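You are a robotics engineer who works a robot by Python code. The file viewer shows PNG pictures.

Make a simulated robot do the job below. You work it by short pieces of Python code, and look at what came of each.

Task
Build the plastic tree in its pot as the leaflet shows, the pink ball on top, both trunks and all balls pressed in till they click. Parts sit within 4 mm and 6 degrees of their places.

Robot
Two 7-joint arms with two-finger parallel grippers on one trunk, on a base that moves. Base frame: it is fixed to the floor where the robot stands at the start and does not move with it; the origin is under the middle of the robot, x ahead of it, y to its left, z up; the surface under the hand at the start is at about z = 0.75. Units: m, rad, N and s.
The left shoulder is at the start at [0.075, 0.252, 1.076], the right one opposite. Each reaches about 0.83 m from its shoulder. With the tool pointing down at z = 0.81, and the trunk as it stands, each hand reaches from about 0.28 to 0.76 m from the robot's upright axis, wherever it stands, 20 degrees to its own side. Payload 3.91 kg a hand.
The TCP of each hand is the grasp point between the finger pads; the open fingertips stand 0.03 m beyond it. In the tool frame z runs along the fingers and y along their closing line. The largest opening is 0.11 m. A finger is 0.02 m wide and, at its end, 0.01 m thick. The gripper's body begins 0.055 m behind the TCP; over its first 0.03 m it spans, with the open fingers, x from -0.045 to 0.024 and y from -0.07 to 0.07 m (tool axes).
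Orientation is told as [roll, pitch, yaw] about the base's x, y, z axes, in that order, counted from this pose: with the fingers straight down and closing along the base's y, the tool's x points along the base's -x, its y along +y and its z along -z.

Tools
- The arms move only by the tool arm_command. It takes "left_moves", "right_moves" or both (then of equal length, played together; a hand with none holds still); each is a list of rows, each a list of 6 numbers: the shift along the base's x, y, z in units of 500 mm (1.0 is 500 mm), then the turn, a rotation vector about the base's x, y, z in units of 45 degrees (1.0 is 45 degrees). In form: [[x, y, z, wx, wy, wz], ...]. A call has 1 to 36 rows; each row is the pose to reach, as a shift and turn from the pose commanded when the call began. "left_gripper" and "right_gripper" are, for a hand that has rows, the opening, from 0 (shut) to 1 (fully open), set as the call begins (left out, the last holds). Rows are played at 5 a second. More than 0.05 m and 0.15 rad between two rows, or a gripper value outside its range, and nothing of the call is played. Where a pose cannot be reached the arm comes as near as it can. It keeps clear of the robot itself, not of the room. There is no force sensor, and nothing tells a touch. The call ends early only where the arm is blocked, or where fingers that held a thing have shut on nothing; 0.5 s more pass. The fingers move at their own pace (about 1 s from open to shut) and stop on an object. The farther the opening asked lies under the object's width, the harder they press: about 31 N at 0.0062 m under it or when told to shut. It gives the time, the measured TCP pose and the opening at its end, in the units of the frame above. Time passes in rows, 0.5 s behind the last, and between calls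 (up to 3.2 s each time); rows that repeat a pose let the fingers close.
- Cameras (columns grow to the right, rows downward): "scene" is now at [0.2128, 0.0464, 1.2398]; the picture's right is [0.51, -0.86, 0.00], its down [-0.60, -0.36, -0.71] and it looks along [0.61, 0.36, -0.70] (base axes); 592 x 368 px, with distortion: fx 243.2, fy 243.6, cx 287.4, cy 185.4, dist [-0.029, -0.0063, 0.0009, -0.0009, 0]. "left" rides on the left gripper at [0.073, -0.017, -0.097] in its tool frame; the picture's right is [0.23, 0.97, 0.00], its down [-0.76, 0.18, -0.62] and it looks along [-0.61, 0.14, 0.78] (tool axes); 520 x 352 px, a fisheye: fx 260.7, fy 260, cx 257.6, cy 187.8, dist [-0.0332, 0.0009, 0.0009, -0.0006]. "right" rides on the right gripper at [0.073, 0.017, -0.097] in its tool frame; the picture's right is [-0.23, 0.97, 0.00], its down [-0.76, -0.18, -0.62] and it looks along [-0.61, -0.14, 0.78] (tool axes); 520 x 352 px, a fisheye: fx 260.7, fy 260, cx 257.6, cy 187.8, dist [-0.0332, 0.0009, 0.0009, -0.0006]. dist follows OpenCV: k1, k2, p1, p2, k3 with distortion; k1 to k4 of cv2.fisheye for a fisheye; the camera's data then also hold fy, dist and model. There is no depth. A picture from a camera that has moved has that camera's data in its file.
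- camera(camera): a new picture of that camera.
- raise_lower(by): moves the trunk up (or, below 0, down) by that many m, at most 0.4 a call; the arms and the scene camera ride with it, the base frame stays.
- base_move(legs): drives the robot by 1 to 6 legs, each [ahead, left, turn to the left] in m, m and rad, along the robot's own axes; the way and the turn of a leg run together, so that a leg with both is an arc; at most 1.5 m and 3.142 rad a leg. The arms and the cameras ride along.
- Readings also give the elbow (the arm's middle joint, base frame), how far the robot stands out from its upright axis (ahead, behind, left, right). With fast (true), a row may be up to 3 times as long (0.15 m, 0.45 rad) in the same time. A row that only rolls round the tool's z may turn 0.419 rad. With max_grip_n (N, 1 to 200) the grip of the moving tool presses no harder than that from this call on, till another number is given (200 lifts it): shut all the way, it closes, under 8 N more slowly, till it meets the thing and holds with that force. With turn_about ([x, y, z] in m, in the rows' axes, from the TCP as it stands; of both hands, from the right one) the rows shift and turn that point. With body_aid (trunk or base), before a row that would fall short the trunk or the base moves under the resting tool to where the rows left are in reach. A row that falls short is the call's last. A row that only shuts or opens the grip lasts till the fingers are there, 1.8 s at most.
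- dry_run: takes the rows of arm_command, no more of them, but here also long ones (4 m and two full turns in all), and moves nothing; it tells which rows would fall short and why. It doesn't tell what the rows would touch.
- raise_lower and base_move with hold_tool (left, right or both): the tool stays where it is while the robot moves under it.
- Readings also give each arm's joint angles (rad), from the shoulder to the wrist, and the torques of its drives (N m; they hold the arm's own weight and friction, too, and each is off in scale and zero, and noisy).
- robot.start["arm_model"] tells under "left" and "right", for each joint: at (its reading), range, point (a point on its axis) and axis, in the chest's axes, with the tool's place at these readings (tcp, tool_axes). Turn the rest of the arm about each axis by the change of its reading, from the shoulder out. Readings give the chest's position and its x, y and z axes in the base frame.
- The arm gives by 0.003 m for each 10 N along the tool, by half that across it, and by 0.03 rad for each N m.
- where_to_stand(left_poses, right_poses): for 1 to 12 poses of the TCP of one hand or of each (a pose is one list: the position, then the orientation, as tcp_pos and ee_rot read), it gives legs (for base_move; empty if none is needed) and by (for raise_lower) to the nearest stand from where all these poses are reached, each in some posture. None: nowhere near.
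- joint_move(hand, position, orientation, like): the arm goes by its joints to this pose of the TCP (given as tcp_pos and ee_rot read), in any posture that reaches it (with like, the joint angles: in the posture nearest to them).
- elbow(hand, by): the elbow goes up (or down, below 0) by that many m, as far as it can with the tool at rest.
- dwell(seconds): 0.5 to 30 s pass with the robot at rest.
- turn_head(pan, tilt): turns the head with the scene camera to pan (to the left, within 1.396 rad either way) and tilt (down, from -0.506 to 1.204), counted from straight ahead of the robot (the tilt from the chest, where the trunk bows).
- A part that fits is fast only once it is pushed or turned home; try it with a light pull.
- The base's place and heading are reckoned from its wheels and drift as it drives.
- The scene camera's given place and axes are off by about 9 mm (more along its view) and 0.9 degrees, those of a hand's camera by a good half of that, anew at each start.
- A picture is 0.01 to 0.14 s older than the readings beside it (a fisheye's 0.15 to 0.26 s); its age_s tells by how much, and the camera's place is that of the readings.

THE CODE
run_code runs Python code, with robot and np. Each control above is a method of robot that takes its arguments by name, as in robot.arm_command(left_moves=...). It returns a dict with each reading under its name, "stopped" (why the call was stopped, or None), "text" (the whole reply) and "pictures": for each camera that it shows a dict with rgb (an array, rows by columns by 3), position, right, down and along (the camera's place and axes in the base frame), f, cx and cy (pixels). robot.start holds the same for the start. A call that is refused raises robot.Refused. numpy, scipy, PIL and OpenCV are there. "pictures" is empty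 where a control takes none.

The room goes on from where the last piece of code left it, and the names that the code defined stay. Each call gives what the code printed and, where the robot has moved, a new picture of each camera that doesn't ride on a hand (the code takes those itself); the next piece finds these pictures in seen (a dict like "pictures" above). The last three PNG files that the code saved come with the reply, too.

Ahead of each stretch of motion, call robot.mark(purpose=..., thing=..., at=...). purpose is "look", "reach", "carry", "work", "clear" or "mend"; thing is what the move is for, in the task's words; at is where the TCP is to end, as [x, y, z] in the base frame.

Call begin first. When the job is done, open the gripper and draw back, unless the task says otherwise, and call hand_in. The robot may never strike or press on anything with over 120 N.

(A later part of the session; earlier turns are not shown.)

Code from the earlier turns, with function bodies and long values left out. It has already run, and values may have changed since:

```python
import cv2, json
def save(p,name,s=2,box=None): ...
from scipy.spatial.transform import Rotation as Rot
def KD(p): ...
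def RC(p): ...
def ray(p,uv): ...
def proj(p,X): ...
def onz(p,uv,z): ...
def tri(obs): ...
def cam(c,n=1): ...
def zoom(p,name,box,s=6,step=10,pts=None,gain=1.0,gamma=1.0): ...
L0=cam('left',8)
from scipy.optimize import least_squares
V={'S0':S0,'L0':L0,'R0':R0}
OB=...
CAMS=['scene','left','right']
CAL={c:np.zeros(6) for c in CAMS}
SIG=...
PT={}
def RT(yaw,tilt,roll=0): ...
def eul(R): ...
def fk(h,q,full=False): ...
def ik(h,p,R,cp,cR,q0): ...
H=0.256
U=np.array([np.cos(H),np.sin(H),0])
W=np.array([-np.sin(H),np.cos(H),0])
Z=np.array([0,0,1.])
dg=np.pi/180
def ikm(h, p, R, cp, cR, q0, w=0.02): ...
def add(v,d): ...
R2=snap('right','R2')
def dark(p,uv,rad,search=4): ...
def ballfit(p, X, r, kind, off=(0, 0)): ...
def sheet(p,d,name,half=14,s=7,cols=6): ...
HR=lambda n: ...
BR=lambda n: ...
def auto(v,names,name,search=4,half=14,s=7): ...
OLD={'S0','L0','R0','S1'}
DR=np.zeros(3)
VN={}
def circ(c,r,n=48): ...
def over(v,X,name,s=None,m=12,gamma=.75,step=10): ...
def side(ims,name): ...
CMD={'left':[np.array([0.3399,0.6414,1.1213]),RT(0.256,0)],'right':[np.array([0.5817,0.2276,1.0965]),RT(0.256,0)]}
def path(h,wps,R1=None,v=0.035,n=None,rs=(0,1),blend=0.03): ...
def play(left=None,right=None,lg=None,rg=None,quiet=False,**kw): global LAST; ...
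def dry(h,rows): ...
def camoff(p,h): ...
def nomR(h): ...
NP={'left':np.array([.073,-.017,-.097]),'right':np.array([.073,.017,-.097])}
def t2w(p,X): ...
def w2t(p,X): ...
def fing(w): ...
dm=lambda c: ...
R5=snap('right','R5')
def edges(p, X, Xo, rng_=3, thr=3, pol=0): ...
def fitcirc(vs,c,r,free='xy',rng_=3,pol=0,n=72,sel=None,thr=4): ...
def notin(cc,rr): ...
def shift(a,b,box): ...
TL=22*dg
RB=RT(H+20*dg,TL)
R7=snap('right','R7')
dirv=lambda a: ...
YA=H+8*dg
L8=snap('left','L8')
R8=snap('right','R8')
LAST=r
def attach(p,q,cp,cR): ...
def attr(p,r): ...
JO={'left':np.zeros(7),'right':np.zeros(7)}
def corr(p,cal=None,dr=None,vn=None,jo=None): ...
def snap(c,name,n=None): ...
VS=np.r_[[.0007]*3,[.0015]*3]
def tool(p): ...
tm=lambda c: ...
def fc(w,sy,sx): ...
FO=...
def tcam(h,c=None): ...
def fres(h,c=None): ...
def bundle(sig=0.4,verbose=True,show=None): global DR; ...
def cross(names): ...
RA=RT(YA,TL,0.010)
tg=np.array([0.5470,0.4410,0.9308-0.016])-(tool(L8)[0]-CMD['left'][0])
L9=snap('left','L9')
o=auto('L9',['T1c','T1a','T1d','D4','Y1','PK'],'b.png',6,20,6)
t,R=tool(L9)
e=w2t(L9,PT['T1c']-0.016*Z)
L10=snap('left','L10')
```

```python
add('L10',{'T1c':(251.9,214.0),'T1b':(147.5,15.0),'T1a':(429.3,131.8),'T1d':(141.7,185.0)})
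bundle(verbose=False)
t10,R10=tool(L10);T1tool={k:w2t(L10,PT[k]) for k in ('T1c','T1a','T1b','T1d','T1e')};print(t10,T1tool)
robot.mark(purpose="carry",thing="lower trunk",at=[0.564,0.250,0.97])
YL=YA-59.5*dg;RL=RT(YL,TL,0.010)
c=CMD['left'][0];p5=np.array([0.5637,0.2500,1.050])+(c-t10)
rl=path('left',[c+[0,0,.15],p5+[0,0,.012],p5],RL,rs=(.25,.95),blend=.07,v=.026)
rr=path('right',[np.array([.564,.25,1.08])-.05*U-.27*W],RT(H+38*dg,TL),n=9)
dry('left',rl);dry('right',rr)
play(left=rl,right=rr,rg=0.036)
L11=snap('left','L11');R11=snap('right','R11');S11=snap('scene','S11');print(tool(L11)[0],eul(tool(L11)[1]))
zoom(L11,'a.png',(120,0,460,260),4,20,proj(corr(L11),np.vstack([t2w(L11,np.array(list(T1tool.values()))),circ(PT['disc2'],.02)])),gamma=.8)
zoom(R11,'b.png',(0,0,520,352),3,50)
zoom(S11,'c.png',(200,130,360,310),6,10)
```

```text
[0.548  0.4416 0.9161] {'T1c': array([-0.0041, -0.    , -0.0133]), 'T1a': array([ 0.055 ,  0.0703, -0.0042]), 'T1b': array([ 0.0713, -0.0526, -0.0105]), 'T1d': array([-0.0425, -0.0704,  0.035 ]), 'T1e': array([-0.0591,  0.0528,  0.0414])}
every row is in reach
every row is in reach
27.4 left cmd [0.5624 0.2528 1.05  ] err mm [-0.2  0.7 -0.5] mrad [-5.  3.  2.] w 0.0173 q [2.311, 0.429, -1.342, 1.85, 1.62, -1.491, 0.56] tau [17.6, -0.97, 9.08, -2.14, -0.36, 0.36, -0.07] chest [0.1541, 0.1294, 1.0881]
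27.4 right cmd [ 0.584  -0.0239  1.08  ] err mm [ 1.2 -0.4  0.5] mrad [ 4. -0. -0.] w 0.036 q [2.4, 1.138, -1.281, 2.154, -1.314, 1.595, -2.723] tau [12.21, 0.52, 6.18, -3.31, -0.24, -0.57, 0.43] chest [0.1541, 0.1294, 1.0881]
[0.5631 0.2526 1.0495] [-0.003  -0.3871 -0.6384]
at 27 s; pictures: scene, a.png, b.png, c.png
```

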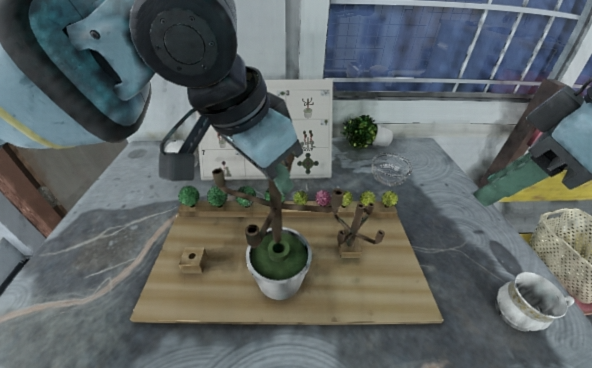

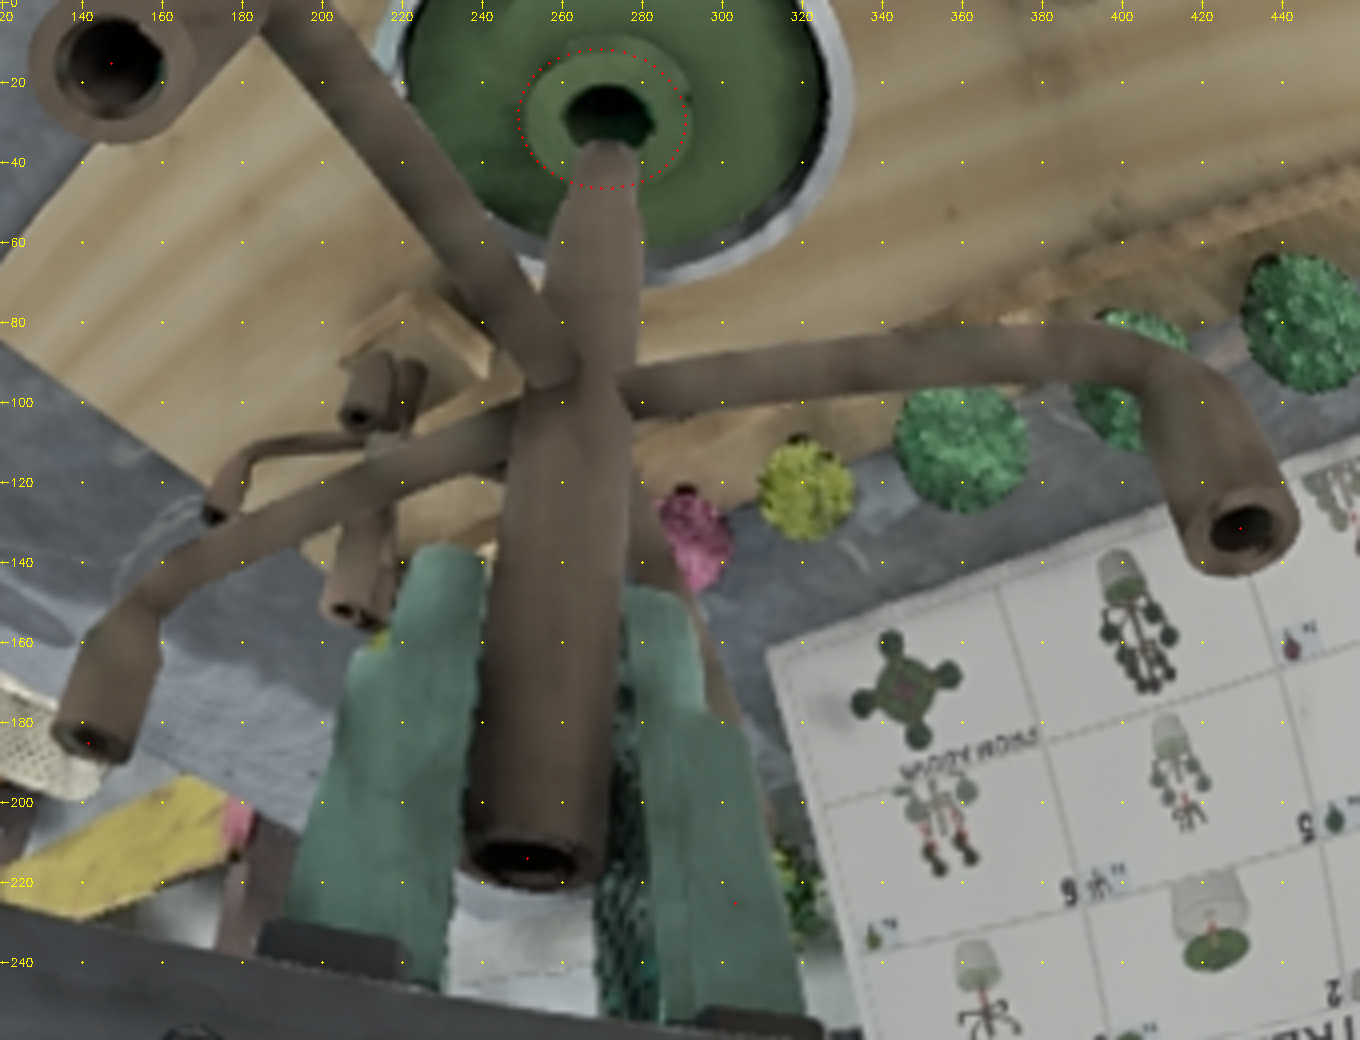

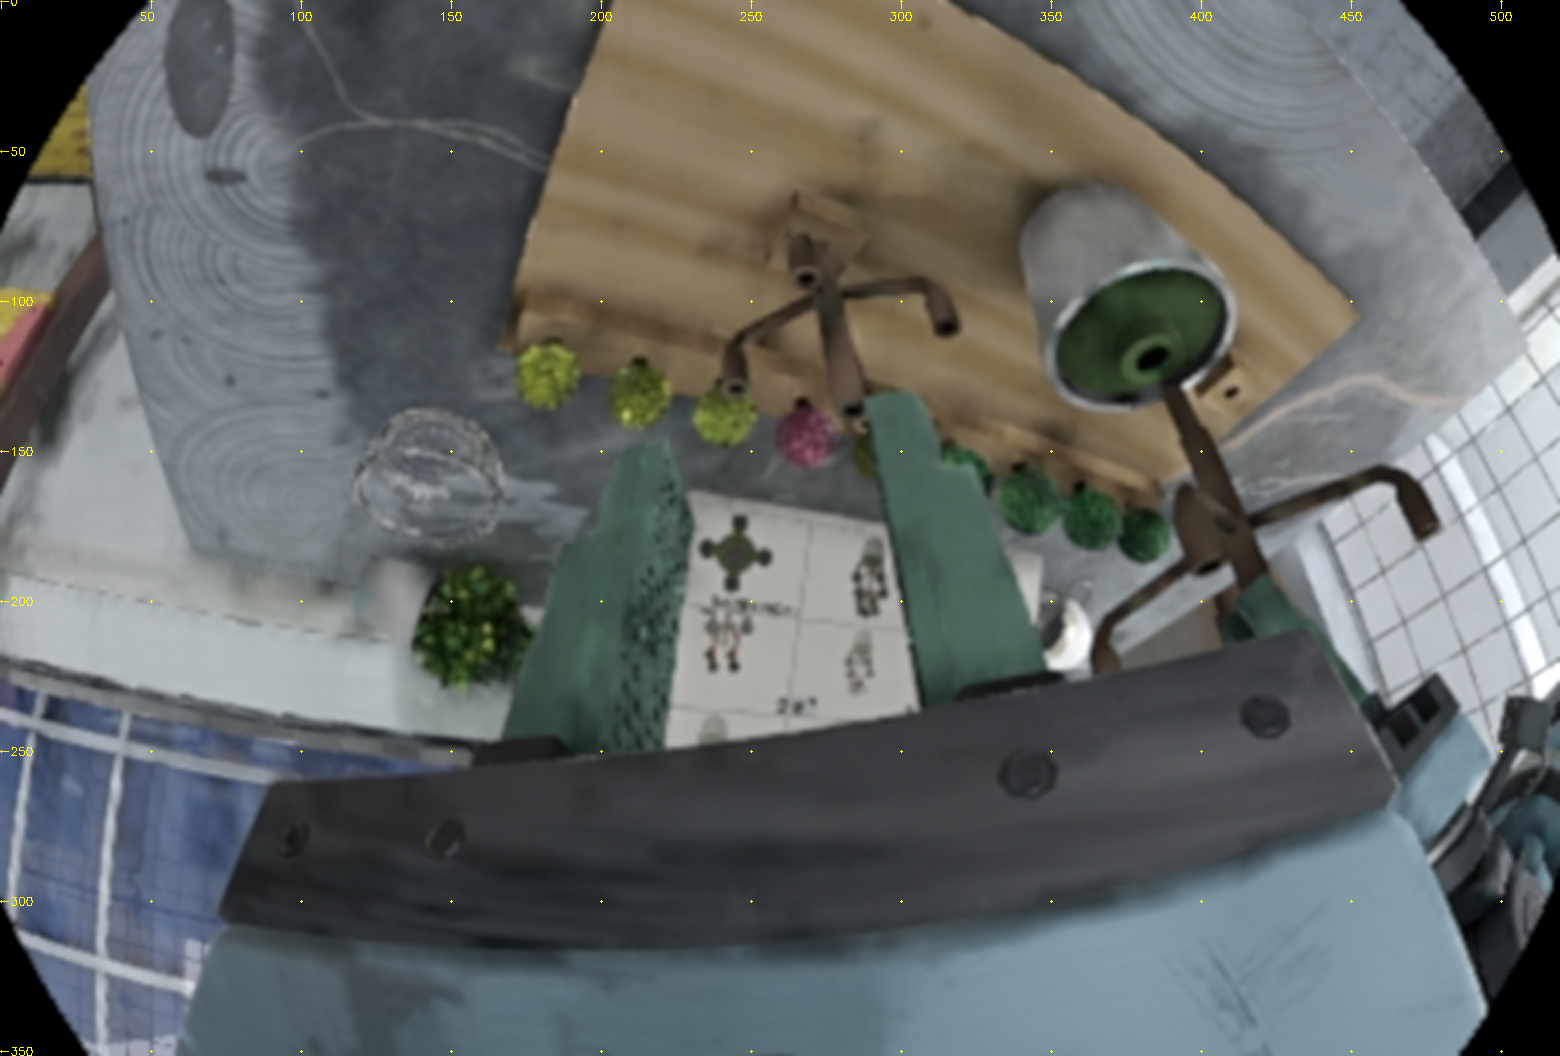

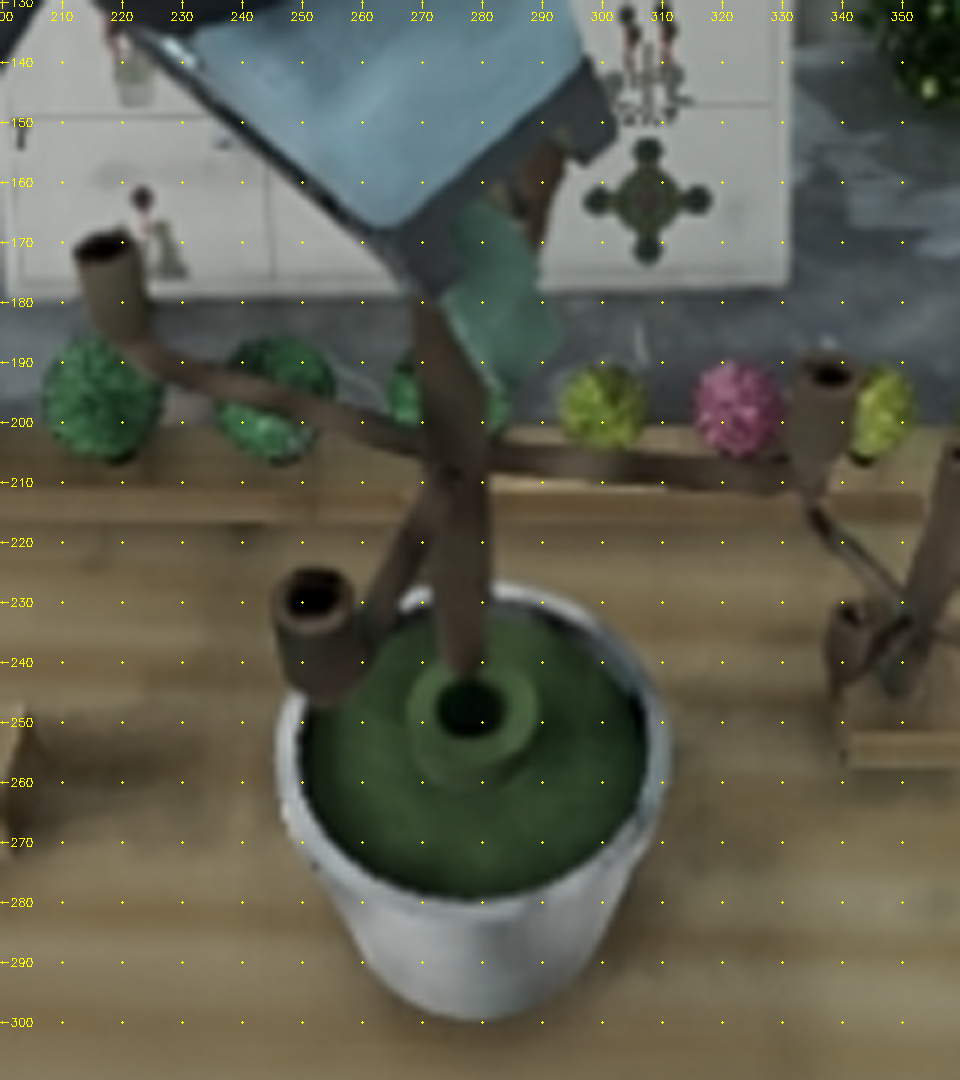

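```python
def addcirc(v,n,r,rg_=3,pol=0,sel=None,free='xyr'):
    x=fitcirc([v],PT[n],r,free,rg_,pol,sel=sel);print(v,n,x,fitcirc.info);add(v,{n:proj(corr(V[v]),x[:3])})
PT['rim']=np.array([.5639,.250,.860])
for v in ['R2','S2','R0','L2','R6','R8','S8','L11','R11','S11']: addcirc(v,'rim',.061,2.5 if v in('R6','L11','R8') else 1.6)
for v in ['R8','S8','L11','R11','S11']: addcirc(v,'disc2',.0103,2.5,1)
add('L11',auto('L11',['Y1','D2','D4'],None));add('R11',auto('R11',['Y3','Y4','PK','T2a','T2b','T2d'],None));add('S11',auto('S11',['D1','Y1','T2a','T2d'],None))
bundle(show=['pot','rim','disc2'])
def fitcyl(vs,c,r,zr,sl=(0,0),free='xy',rg_=3,n=30):
    x=np.r_[c[:2],r,sl].astype(float);idx=['xyrab'.index(k) for k in free]
    def sil(q,x,s,zs,k=1):
        a=np.r_[x[3:],1];A=np.r_[x[:2],c[2]]+(zs-c[2])[:,None]*a;nn=np.cross(a,A-q['position']);nn/=np.linalg.norm(nn,axis=1)[:,None];return A+s*k*x[2]*nn
    for g in (rg_,2,1.5):
        E=[]
        for v in vs:
            q=corr(V[v])
            for z0,z1 in (zr[v] if isinstance(zr,dict) else zr):
                zs=np.linspace(z0,z1,n)
                for s in(-1,1):E.append((q,s,zs)+edges(V[v],sil(q,x,s,zs),sil(q,x,s,zs,1.1),g,4))
        def f(y):
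            z=x.copy();z[idx]=y;return np.concatenate([((proj(q,sil(q,z,s,zs))-e)*nn).sum(1)[ok] for q,s,zs,e,nn,ok in E])
        s_=least_squares(f,x[idx],x_scale=1e-3,loss='cauchy',f_scale=.5);x[idx]=s_.x
    fitcyl.info=[np.round(np.median(((proj(q,sil(q,x,s,zs))-e)*nn).sum(1)[ok]),2).item() if ok.any() else None for q,s,zs,e,nn,ok in E];return x
top=t2w(L11,T1tool['T1c']);axv=tool(L11)[1]@R10.T@Z;print(top,axv)
x=fitcyl(['L11','R11','S11'],top-axv*.135,.009,{'L11':[(top[2]-.13,top[2]-.105),(top[2]-.07,top[2]-.05)],'R11':[(top[2]-.13,top[2]-.11)],'S11':[(top[2]-.13,top[2]-.10),(top[2]-.08,top[2]-.06)]},free='xyrab');print(x,fitcyl.info)
c0=np.r_[x[:2],top[2]-.135];a=np.r_[x[3:],1]
m=np.vstack([circ(c0,.009,16),circ(c0-.02*a,.006,12),circ(c0-.03*a,.006,12),circ(PT['disc2'],.0103,24)])
side([over('L11',m,None,11),over('R11',m,None,11),over('S11',m,None,11)],'a.png')
```

```text
R2 rim [0.564  0.2498 0.86   0.0607] (72, 0.13)
S2 rim [0.5635 0.2494 0.86   0.0609] (69, 0.12)
R0 rim [0.5639 0.2494 0.86   0.0609] (69, 0.14)
L2 rim [0.5639 0.2504 0.86   0.0604] (38, 0.11)
R6 rim [0.5629 0.2507 0.86   0.0601] (56, 0.2)
R8 rim [0.5639 0.2496 0.86   0.0606] (56, 0.15)
S8 rim [0.5638 0.2496 0.86   0.061 ] (62, 0.15)
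L11 rim [0.5643 0.2509 0.86   0.0609] (34, 0.22)
R11 rim [0.5639 0.2526 0.86   0.0613] (55, 0.23)
S11 rim [0.563  0.2497 0.86   0.0609] (59, 0.16)
R8 disc2 [0.5638 0.2495 0.8725 0.0099] (61, 0.12)
S8 disc2 [0.5643 0.2495 0.8725 0.0103] (72, 0.11)
L11 disc2 [0.5639 0.251  0.8725 0.0105] (62, 0.18)
R11 disc2 [0.5646 0.2529 0.8725 0.0096] (72, 0.22)
S11 disc2 [0.5639 0.2501 0.8725 0.0108] (72, 0.13)
Y1 [320.9 122.5] [ 1.1 -0.1] r 0.0195 72
D2 [446.   80.1] [ 0.9 -0.3] r 0.0257 72
D4 [360.1 110.8] [1.2 0.1] r 0.0255 72
Y3 [212.4 131.6] [1.5 1.2] r 0.0191 72
Y4 [182.  124.4] [0.6 0.4] r 0.0195 72
PK [268.2 145.3] [0.3 0.9] r 0.0193 72
T2a [268.4  92.7] [0.9 1.7] r [0.0026 0.0033]
T2b [246.  121.1] [ 1.9 -6.9] r [0.0026 0.0066]
T2d [315.2 108.8] [-0.   0.7] r [0.0029 0.0046]
D1 [188.4 195.9] [-0.2  0.4] r 0.0249 72
Y1 [300.4 197.7] [-0.3 -0. ] r 0.018 72
T2a [380.1 232.4] [-0.8  0.2] r [0.0021 0.0041]
T2d [341.2 232.3] [-0.3  0.2] r [0.0022 0.0036]
scene [ 0.0083 -0.0006 -0.0054  0.0078  0.0194  0.0184] 0.0
left [ 0.0014 -0.0018 -0.0013  0.0045  0.0038 -0.0059] [-2.8 -0.4  2.3  1.9  4.7  6.4  2. ]
right [-0.0001  0.0002  0.0003  0.0084 -0.0015  0.001 ] [-2.6  1.6 -0.8 -3.7  0.8  2.7 -1.3]
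L11 [-0.5  0.1  0.2 -0.2 -1.   0. ]
R11 [-0.2 -0.2 -0.1  0.5 -0.4 -0.7]
S11 [ 0.1 -0.2 -0.2  0.3  0.5  0. ]
pot [0.5639 0.2497 0.8461] S0(-0.0,0.3) R0(-0.2,-0.2) S1(0.1,0.0) S2(-0.1,-0.3) R2(0.0,-0.0) L2(0.0,0.1) R3(0.1,0.2)
disc2 [0.5637 0.2494 0.8728] R8(0.1,0.1) S8(-0.1,0.0) L11(-0.0,0.3) R11(-0.0,-0.2) S11(-0.0,0.2)
rim [0.5637 0.2495 0.86  ] L2(-0.1,-0.1) R6(-0.3,0.0) R8(0.0,-0.1) S8(-0.1,-0.1) L11(0.0,-0.3) R11(-0.3,0.0) S11(-0.2,-0.2)
[0.5618 0.2522 1.0634] [-0.0046  0.0078  1.    ]
[ 0.5626  0.2511  0.009   0.0216 -0.0079] [0.07, -0.24, -0.24, -0.09, 0.5, 0.14, -0.24, 0.38, 0.2, 0.32]
at 27 s; pictures: a.png
```

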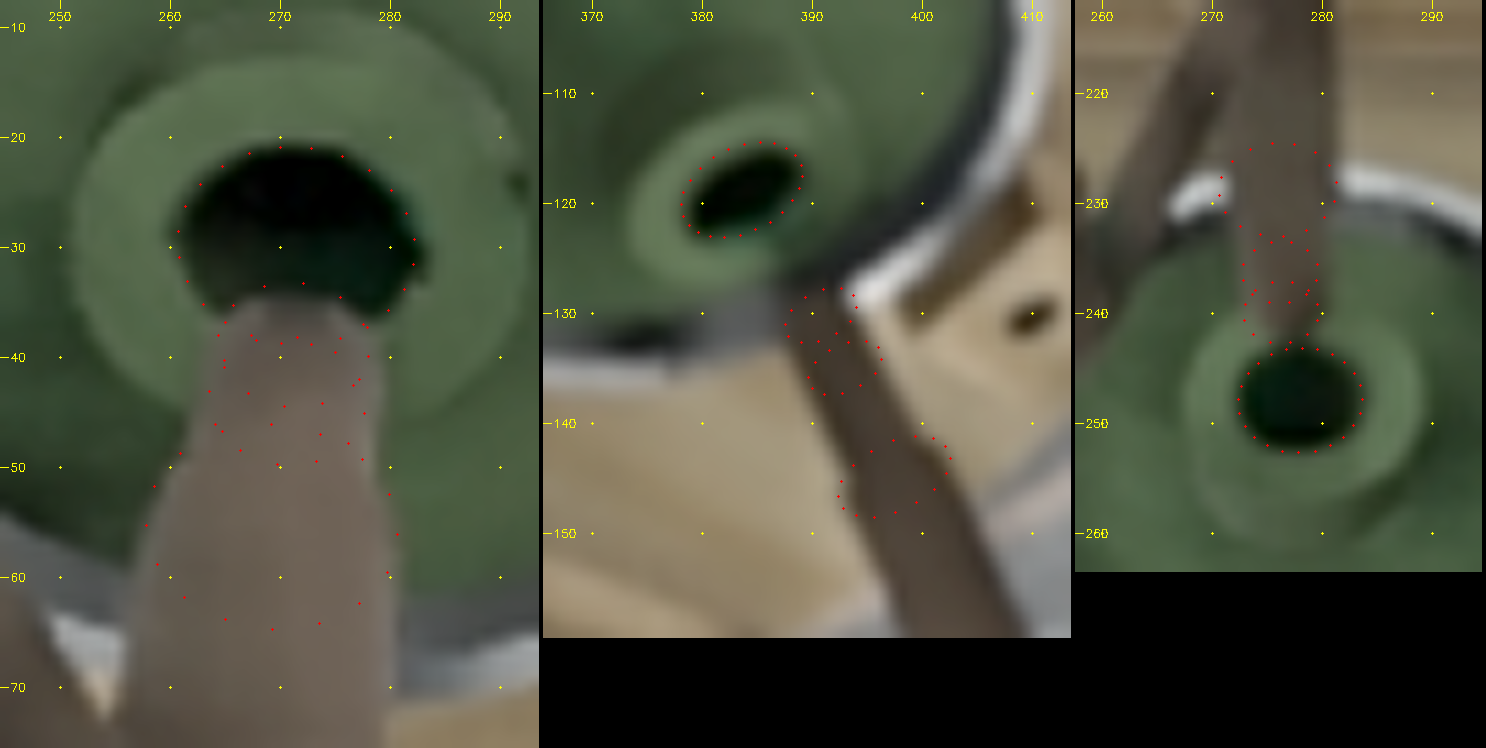

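```python
OB['T2b'].pop('R11')
PT['blk']=np.array([.548,.4415,.793]);o1=auto('R11',['blk'],None);o2=auto('S11',['blk'],None);add('R11',o1);add('S11',o2);bundle(show=['blk','T1c','pot','rim','disc2'])
top=t2w(L11,T1tool['T1c'])
RL2=Rot.from_rotvec(np.cross(axv,Z)).as_matrix()@CMD['left'][1]
c=CMD['left'][0];d=np.array([.0018,-.0026,0]);z11=c[2]-top[2]
play(left=path('left',[c+d-.02*Z,c+d-.060*Z],RL2,n=7,rs=(0,.4)))
L12=snap('left','L12');R12=snap('right','R12');S12=snap('scene','S12');print(tool(L12)[0],eul(tool(L12)[1]),t2w(L12,T1tool['T1c']))
def show3(i,m,name,s=(4,8,8),mm=14): side([over(k+str(i),m,None,s_,mm) for k,s_ in zip('LRS',s) if k+str(i) in V and s_],name)
m=np.vstack([t2w(L12,np.array(list(T1tool.values()))),circ(PT['rim'],.061),circ(PT['disc2'],.0103,16)])
over('L12',m,'a.png',4);show3(12,m,'b.png',(0,6,6))
```

```text
blk [409.9 130.5] [0.6 0.7] r [0.0027 0.0049]
blk [191.5 255.5] [-0.2 -0.4] r [0.004  0.0065]
scene [ 0.0083 -0.0006 -0.0055  0.0078  0.0196  0.0183] 0.0
left [ 0.0014 -0.0018 -0.0013  0.0045  0.0038 -0.0059] [-2.8 -0.5  2.4  1.9  4.7  6.4  2. ]
right [-0.0001  0.0002  0.0003  0.0083 -0.0016  0.001 ] [-2.4  1.8 -1.  -3.6  1.   2.8 -1.3]
L11 [-0.5  0.1  0.2 -0.2 -1.   0. ]
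R11 [-0.2 -0.4 -0.1  0.6 -0.5 -0.4]
S11 [ 0.1 -0.2 -0.2  0.3  0.4  0. ]
pot [0.5639 0.2497 0.8461] S0(-0.0,0.3) R0(-0.2,-0.2) S1(0.1,0.0) S2(-0.1,-0.3) R2(0.1,0.0) L2(0.0,0.1) R3(0.2,0.2)
T1c [0.5469 0.4408 0.93  ] S2(-0.2,0.2) R2(-0.3,0.2) L2(0.4,-0.1) L8(0.1,0.3) S8(0.2,0.0) L9(0.3,0.5) L10(-0.6,0.1)
disc2 [0.5638 0.2493 0.8728] R8(0.1,0.1) S8(-0.1,0.1) L11(-0.0,0.2) R11(-0.0,-0.1) S11(-0.0,0.2)
rim [0.5637 0.2494 0.8601] L2(-0.1,-0.1) R6(-0.3,0.0) R8(0.0,-0.2) S8(-0.1,-0.1) L11(0.0,-0.3) R11(-0.3,0.1) S11(-0.2,-0.1)
blk [0.5473 0.4404 0.7961] R11(0.0,-0.0) S11(-0.0,-0.0)
29.3 left cmd [0.5642 0.2502 0.99  ] err mm [-0.8  1.3 -0. ] mrad [-4. -1. -1.] w 0.0173 q [2.232, 0.44, -1.422, 1.909, 1.515, -1.412, 0.593] tau [18.63, -0.34, 9.74, -1.17, -0.1, 0.22, -0.03] chest [0.1536, 0.129, 1.0865]
[0.5635 0.2472 0.988 ] [-0.0016 -0.3803 -0.6401] [0.5627 0.2479 1.0019]
at 29 s; pictures: scene, a.png, b.png
```

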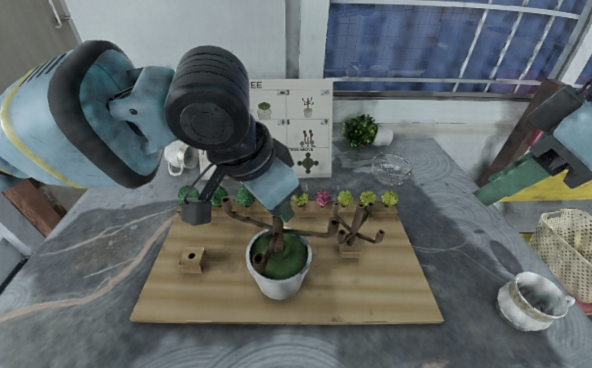

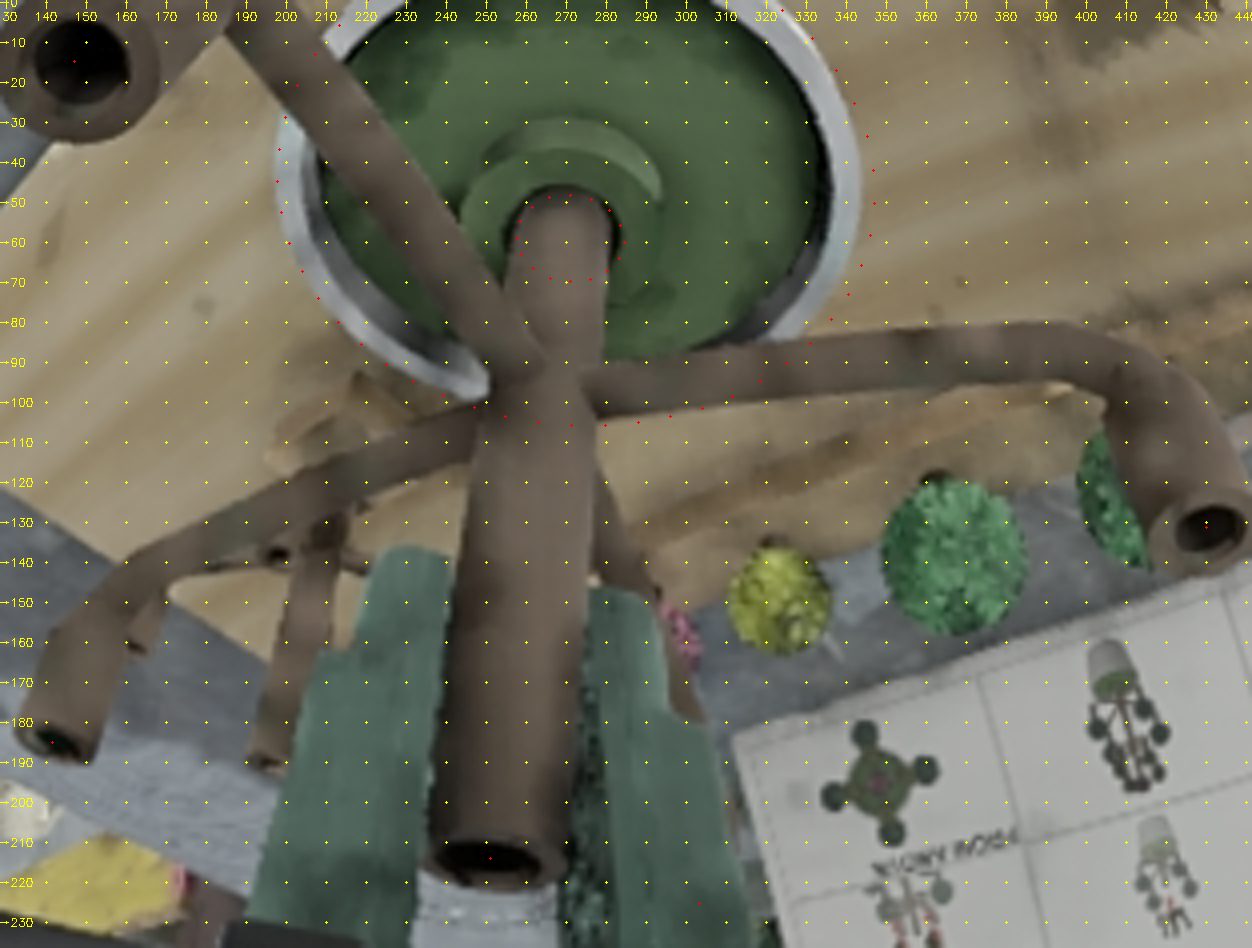

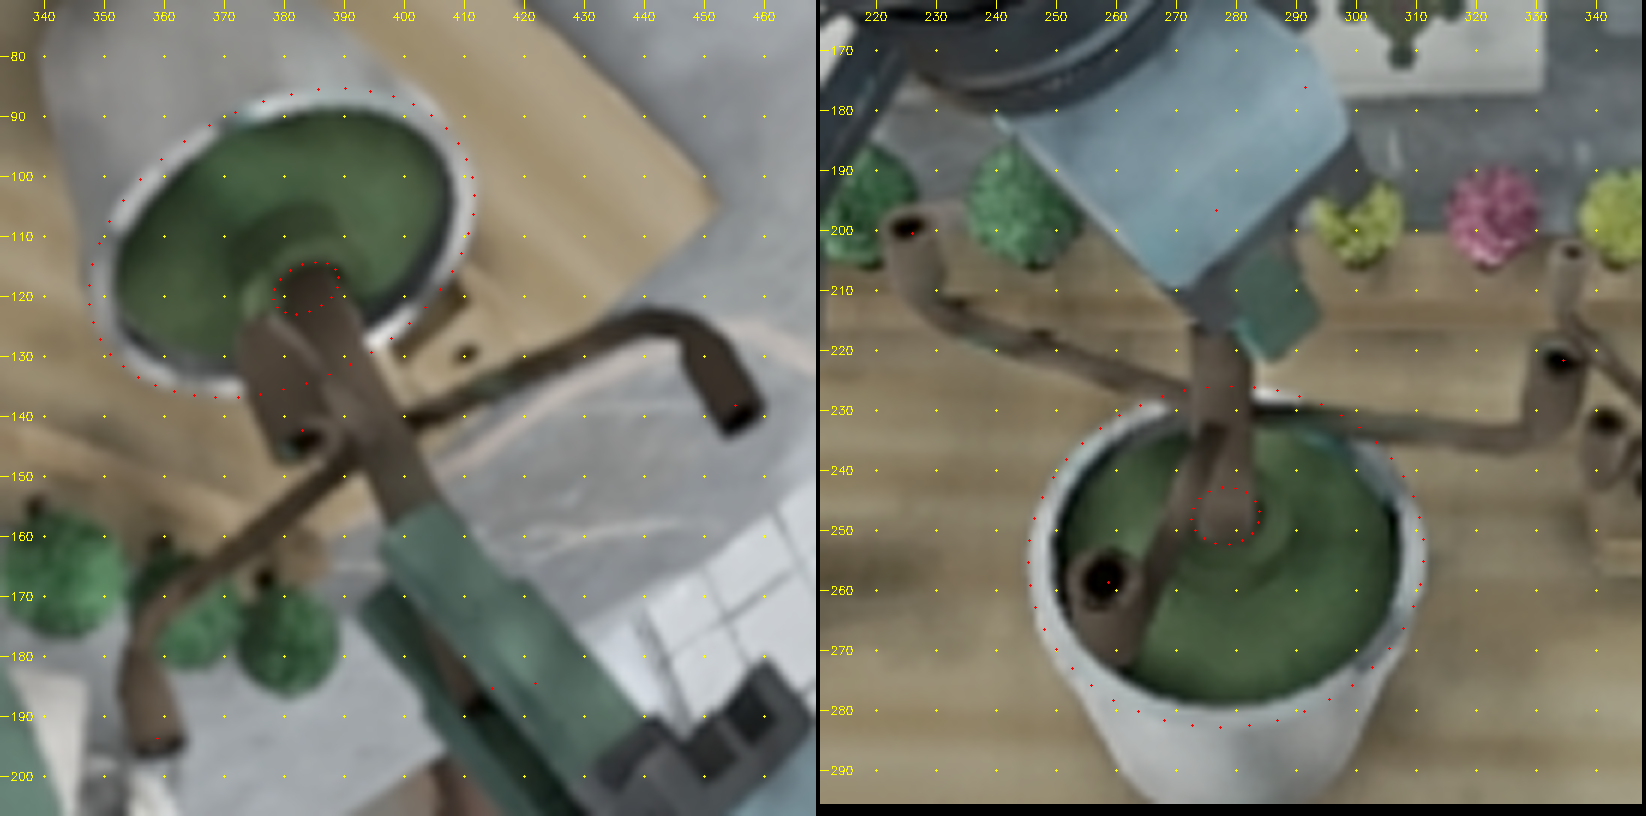

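```python
def force(h,r0,r1):
    P_,R_,ps,ax=fk(h,np.array(r1[h+'_joint angles']),True);cR=np.array(r1['chest axes']).T
    J=np.cross(ax,P_-ps)@cR.T;dt=np.array(r1[h+'_joint torques'])-np.array(r0[h+'_joint torques']);w=1/np.array([.7,.7,.5,.35,.12,.12,.1])
    F=np.linalg.lstsq(np.vstack([-J*w[:,None],np.eye(3)/30]),np.r_[dt*w,0,0,0],rcond=None)[0];return np.round(F,1)
robot.mark(purpose="work",thing="lower trunk",at=[0.5642,0.2502,0.9615])
r0=LAST;c=CMD['left'][0]
r=play(left=path('left',[c-.0285*Z],n=6));print(force('left',r0,r))
L13=snap('left','L13');R13=snap('right','R13');S13=snap('scene','S13');print(tool(L13)[0],eul(tool(L13)[1]),t2w(L13,T1tool['T1c']))
m=np.vstack([t2w(L13,np.array(list(T1tool.values()))),circ(PT['rim'],.061),circ(PT['disc2'],.0103,16)])
over('L13',m,'a.png',4);show3(13,m,'b.png',(0,6,6))
```

```text
30.6 left cmd [0.5642 0.2502 0.9615] err mm [-0.1  1.3  5.9] mrad [-10.   1.   2.] w 0.0173 q [2.187, 0.45, -1.442, 1.923, 1.47, -1.382, 0.597] tau [12.02, -1.22, 4.0, -1.24, -0.24, -0.2, -0.29] chest [0.1513, 0.1297, 1.0872]
[-4.6  1.9 16.2]
[0.5627 0.2492 0.9666] [-0.008  -0.3843 -0.6355] [0.5618 0.25   0.9804]
at 31 s; pictures: scene, a.png, b.png
```

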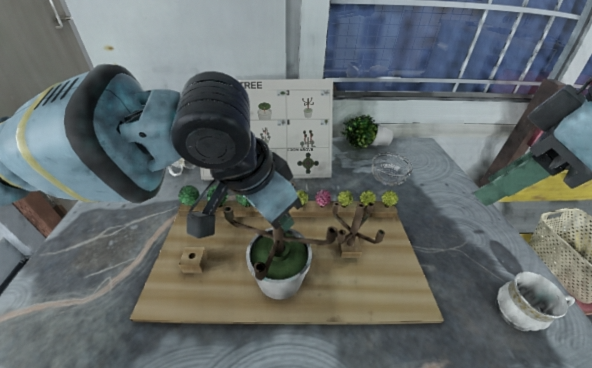

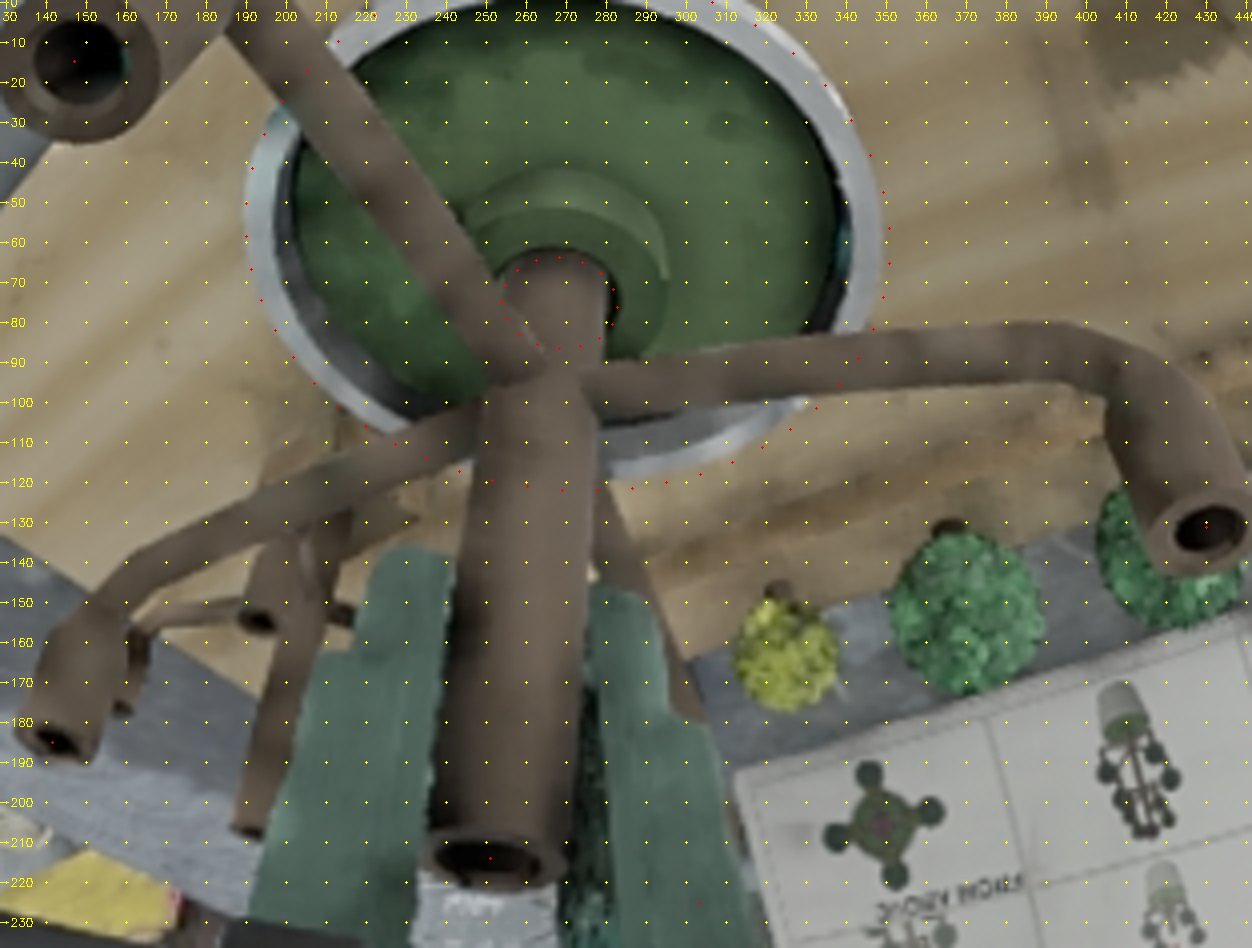

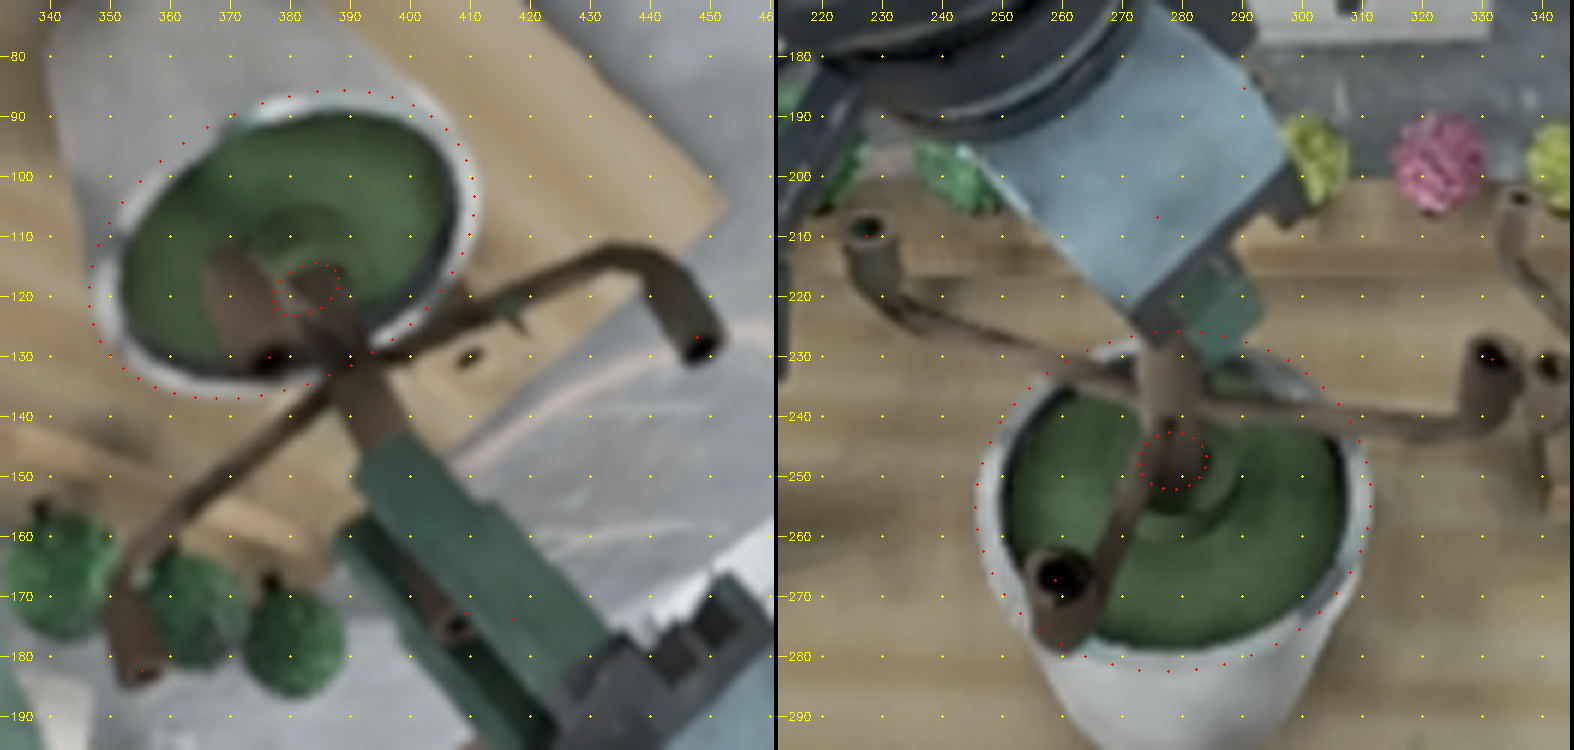

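```python
c=CMD['left'][0]
r=play(left=path('left',[c+.0092*Z],n=2));print(force('left',r0,r))
L14=snap('left','L14');R14=snap('right','R14');S14=snap('scene','S14');print(tool(L14)[0],eul(tool(L14)[1]),t2w(L14,T1tool['T1c']))
for v in ('L12','L13','L14'):
    x=fitcirc([v],PT['rim']+[-.001,0,0],.0608,'xyz',4);print(v,x,fitcirc.info,t2w(V[v],T1tool['T1c'])-x[:3])
print('cup in R',shift(R13,R14,(425,108,458,136)),'pot in R',shift(R13,R14,(340,60,400,100)),'bg',shift(R13,R14,(165,60,290,140)))
print('pot in L',shift(L13,L14,(285,5,355,80)),'bg',shift(L13,L14,(310,130,395,180)))
```

```text
31.3 left cmd [0.5642 0.2502 0.9707] err mm [ 0.1  0.1 -2.2] mrad [-5.  3.  2.] w 0.0173 q [2.19, 0.445, -1.44, 1.923, 1.471, -1.389, 0.6] tau [20.17, -0.9, 10.73, -1.54, -0.49, 0.51, -0.12] chest [0.1536, 0.1287, 1.0871]
[-1.6  0.5 -2.5]
[0.5641 0.2478 0.9673] [-0.0061 -0.3799 -0.6391] [0.5633 0.2485 0.9811]
L12 [0.5633 0.2475 0.8569 0.0608] (42, 0.21) [-0.0007  0.0004  0.145 ]
L13 [0.5625 0.2487 0.8586 0.0608] (51, 0.18) [-0.0007  0.0012  0.1218]
L14 [0.5638 0.2478 0.8591 0.0608] (46, 0.19) [-0.0005  0.0008  0.122 ]
cup in R (array([0.13, 0.34], dtype=float32), 0.99) pot in R (array([-0.11,  0.24], dtype=float32), 0.95) bg (array([0.13, 0.29], dtype=float32), 0.89)
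pot in L (array([-0.09,  0.05], dtype=float32), 0.99) bg (array([0.15, 0.23], dtype=float32), 0.81)
at 31 s; pictures: scene
```

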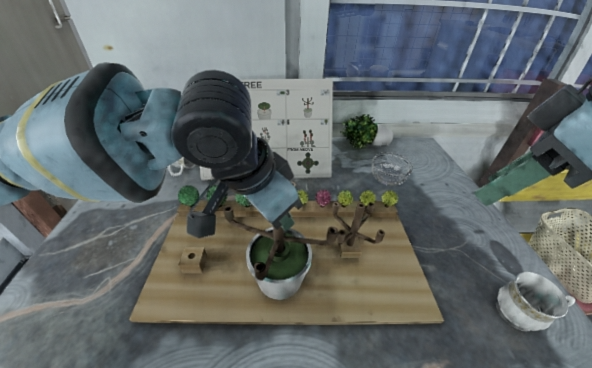

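```python
def ring(c,a,r,n=24):
    a=a/np.linalg.norm(a);e1=np.cross(a,[.3,.2,1]);e1/=np.linalg.norm(e1);e2=np.cross(a,e1);t=np.linspace(0,2*np.pi,n,endpoint=False)
    return c+r*(np.cos(t)[:,None]*e1+np.sin(t)[:,None]*e2)
def armpts(jp,ja,t,R):
    w=jp[5];f=(jp[4]-w)/np.linalg.norm(jp[4]-w)
    X=[ring(w+s*ja[5],ja[5],.03) for s in(-.035,.035)]+[ring(w+s*f,f,.05) for s in(.07,.12,.17)]+[ring(t-s*R[:,2],R[:,2],.037) for s in(.115,.15)]
    B=np.array([[x,y,z] for x in(-.045,.024) for y in np.linspace(-.07,.07,8) for z in(-.055,-.085,-.105)])
    return np.vstack(X+[t+B@R.T,ring(jp[3],ja[3],.05),ring(t+R@np.array([.085,0,-.11]),R[:,1],.03)])
ims=[]
for s_,p in (('S5',R5),('S2',R2),('S11',L11),('S12',L12),('S7',R7),('S8',L8)):
    X=armpts(p['jp'],p['ja'],*tool(p));uv=proj(corr(V[s_]),X);c_=np.median(uv,0).astype(int);x0=int(np.clip(c_[0]-120,0,352));y0=int(np.clip(c_[1]-110,0,148))
    ims.append(zoom(V[s_],None,(x0,y0,x0+240,y0+220),3,0,uv,gamma=.6))
side(ims[:2],'a.png');side(ims[2:4],'b.png');side(ims[4:],'c.png')
```

```text
at 31 s; pictures: a.png, b.png, c.png
```

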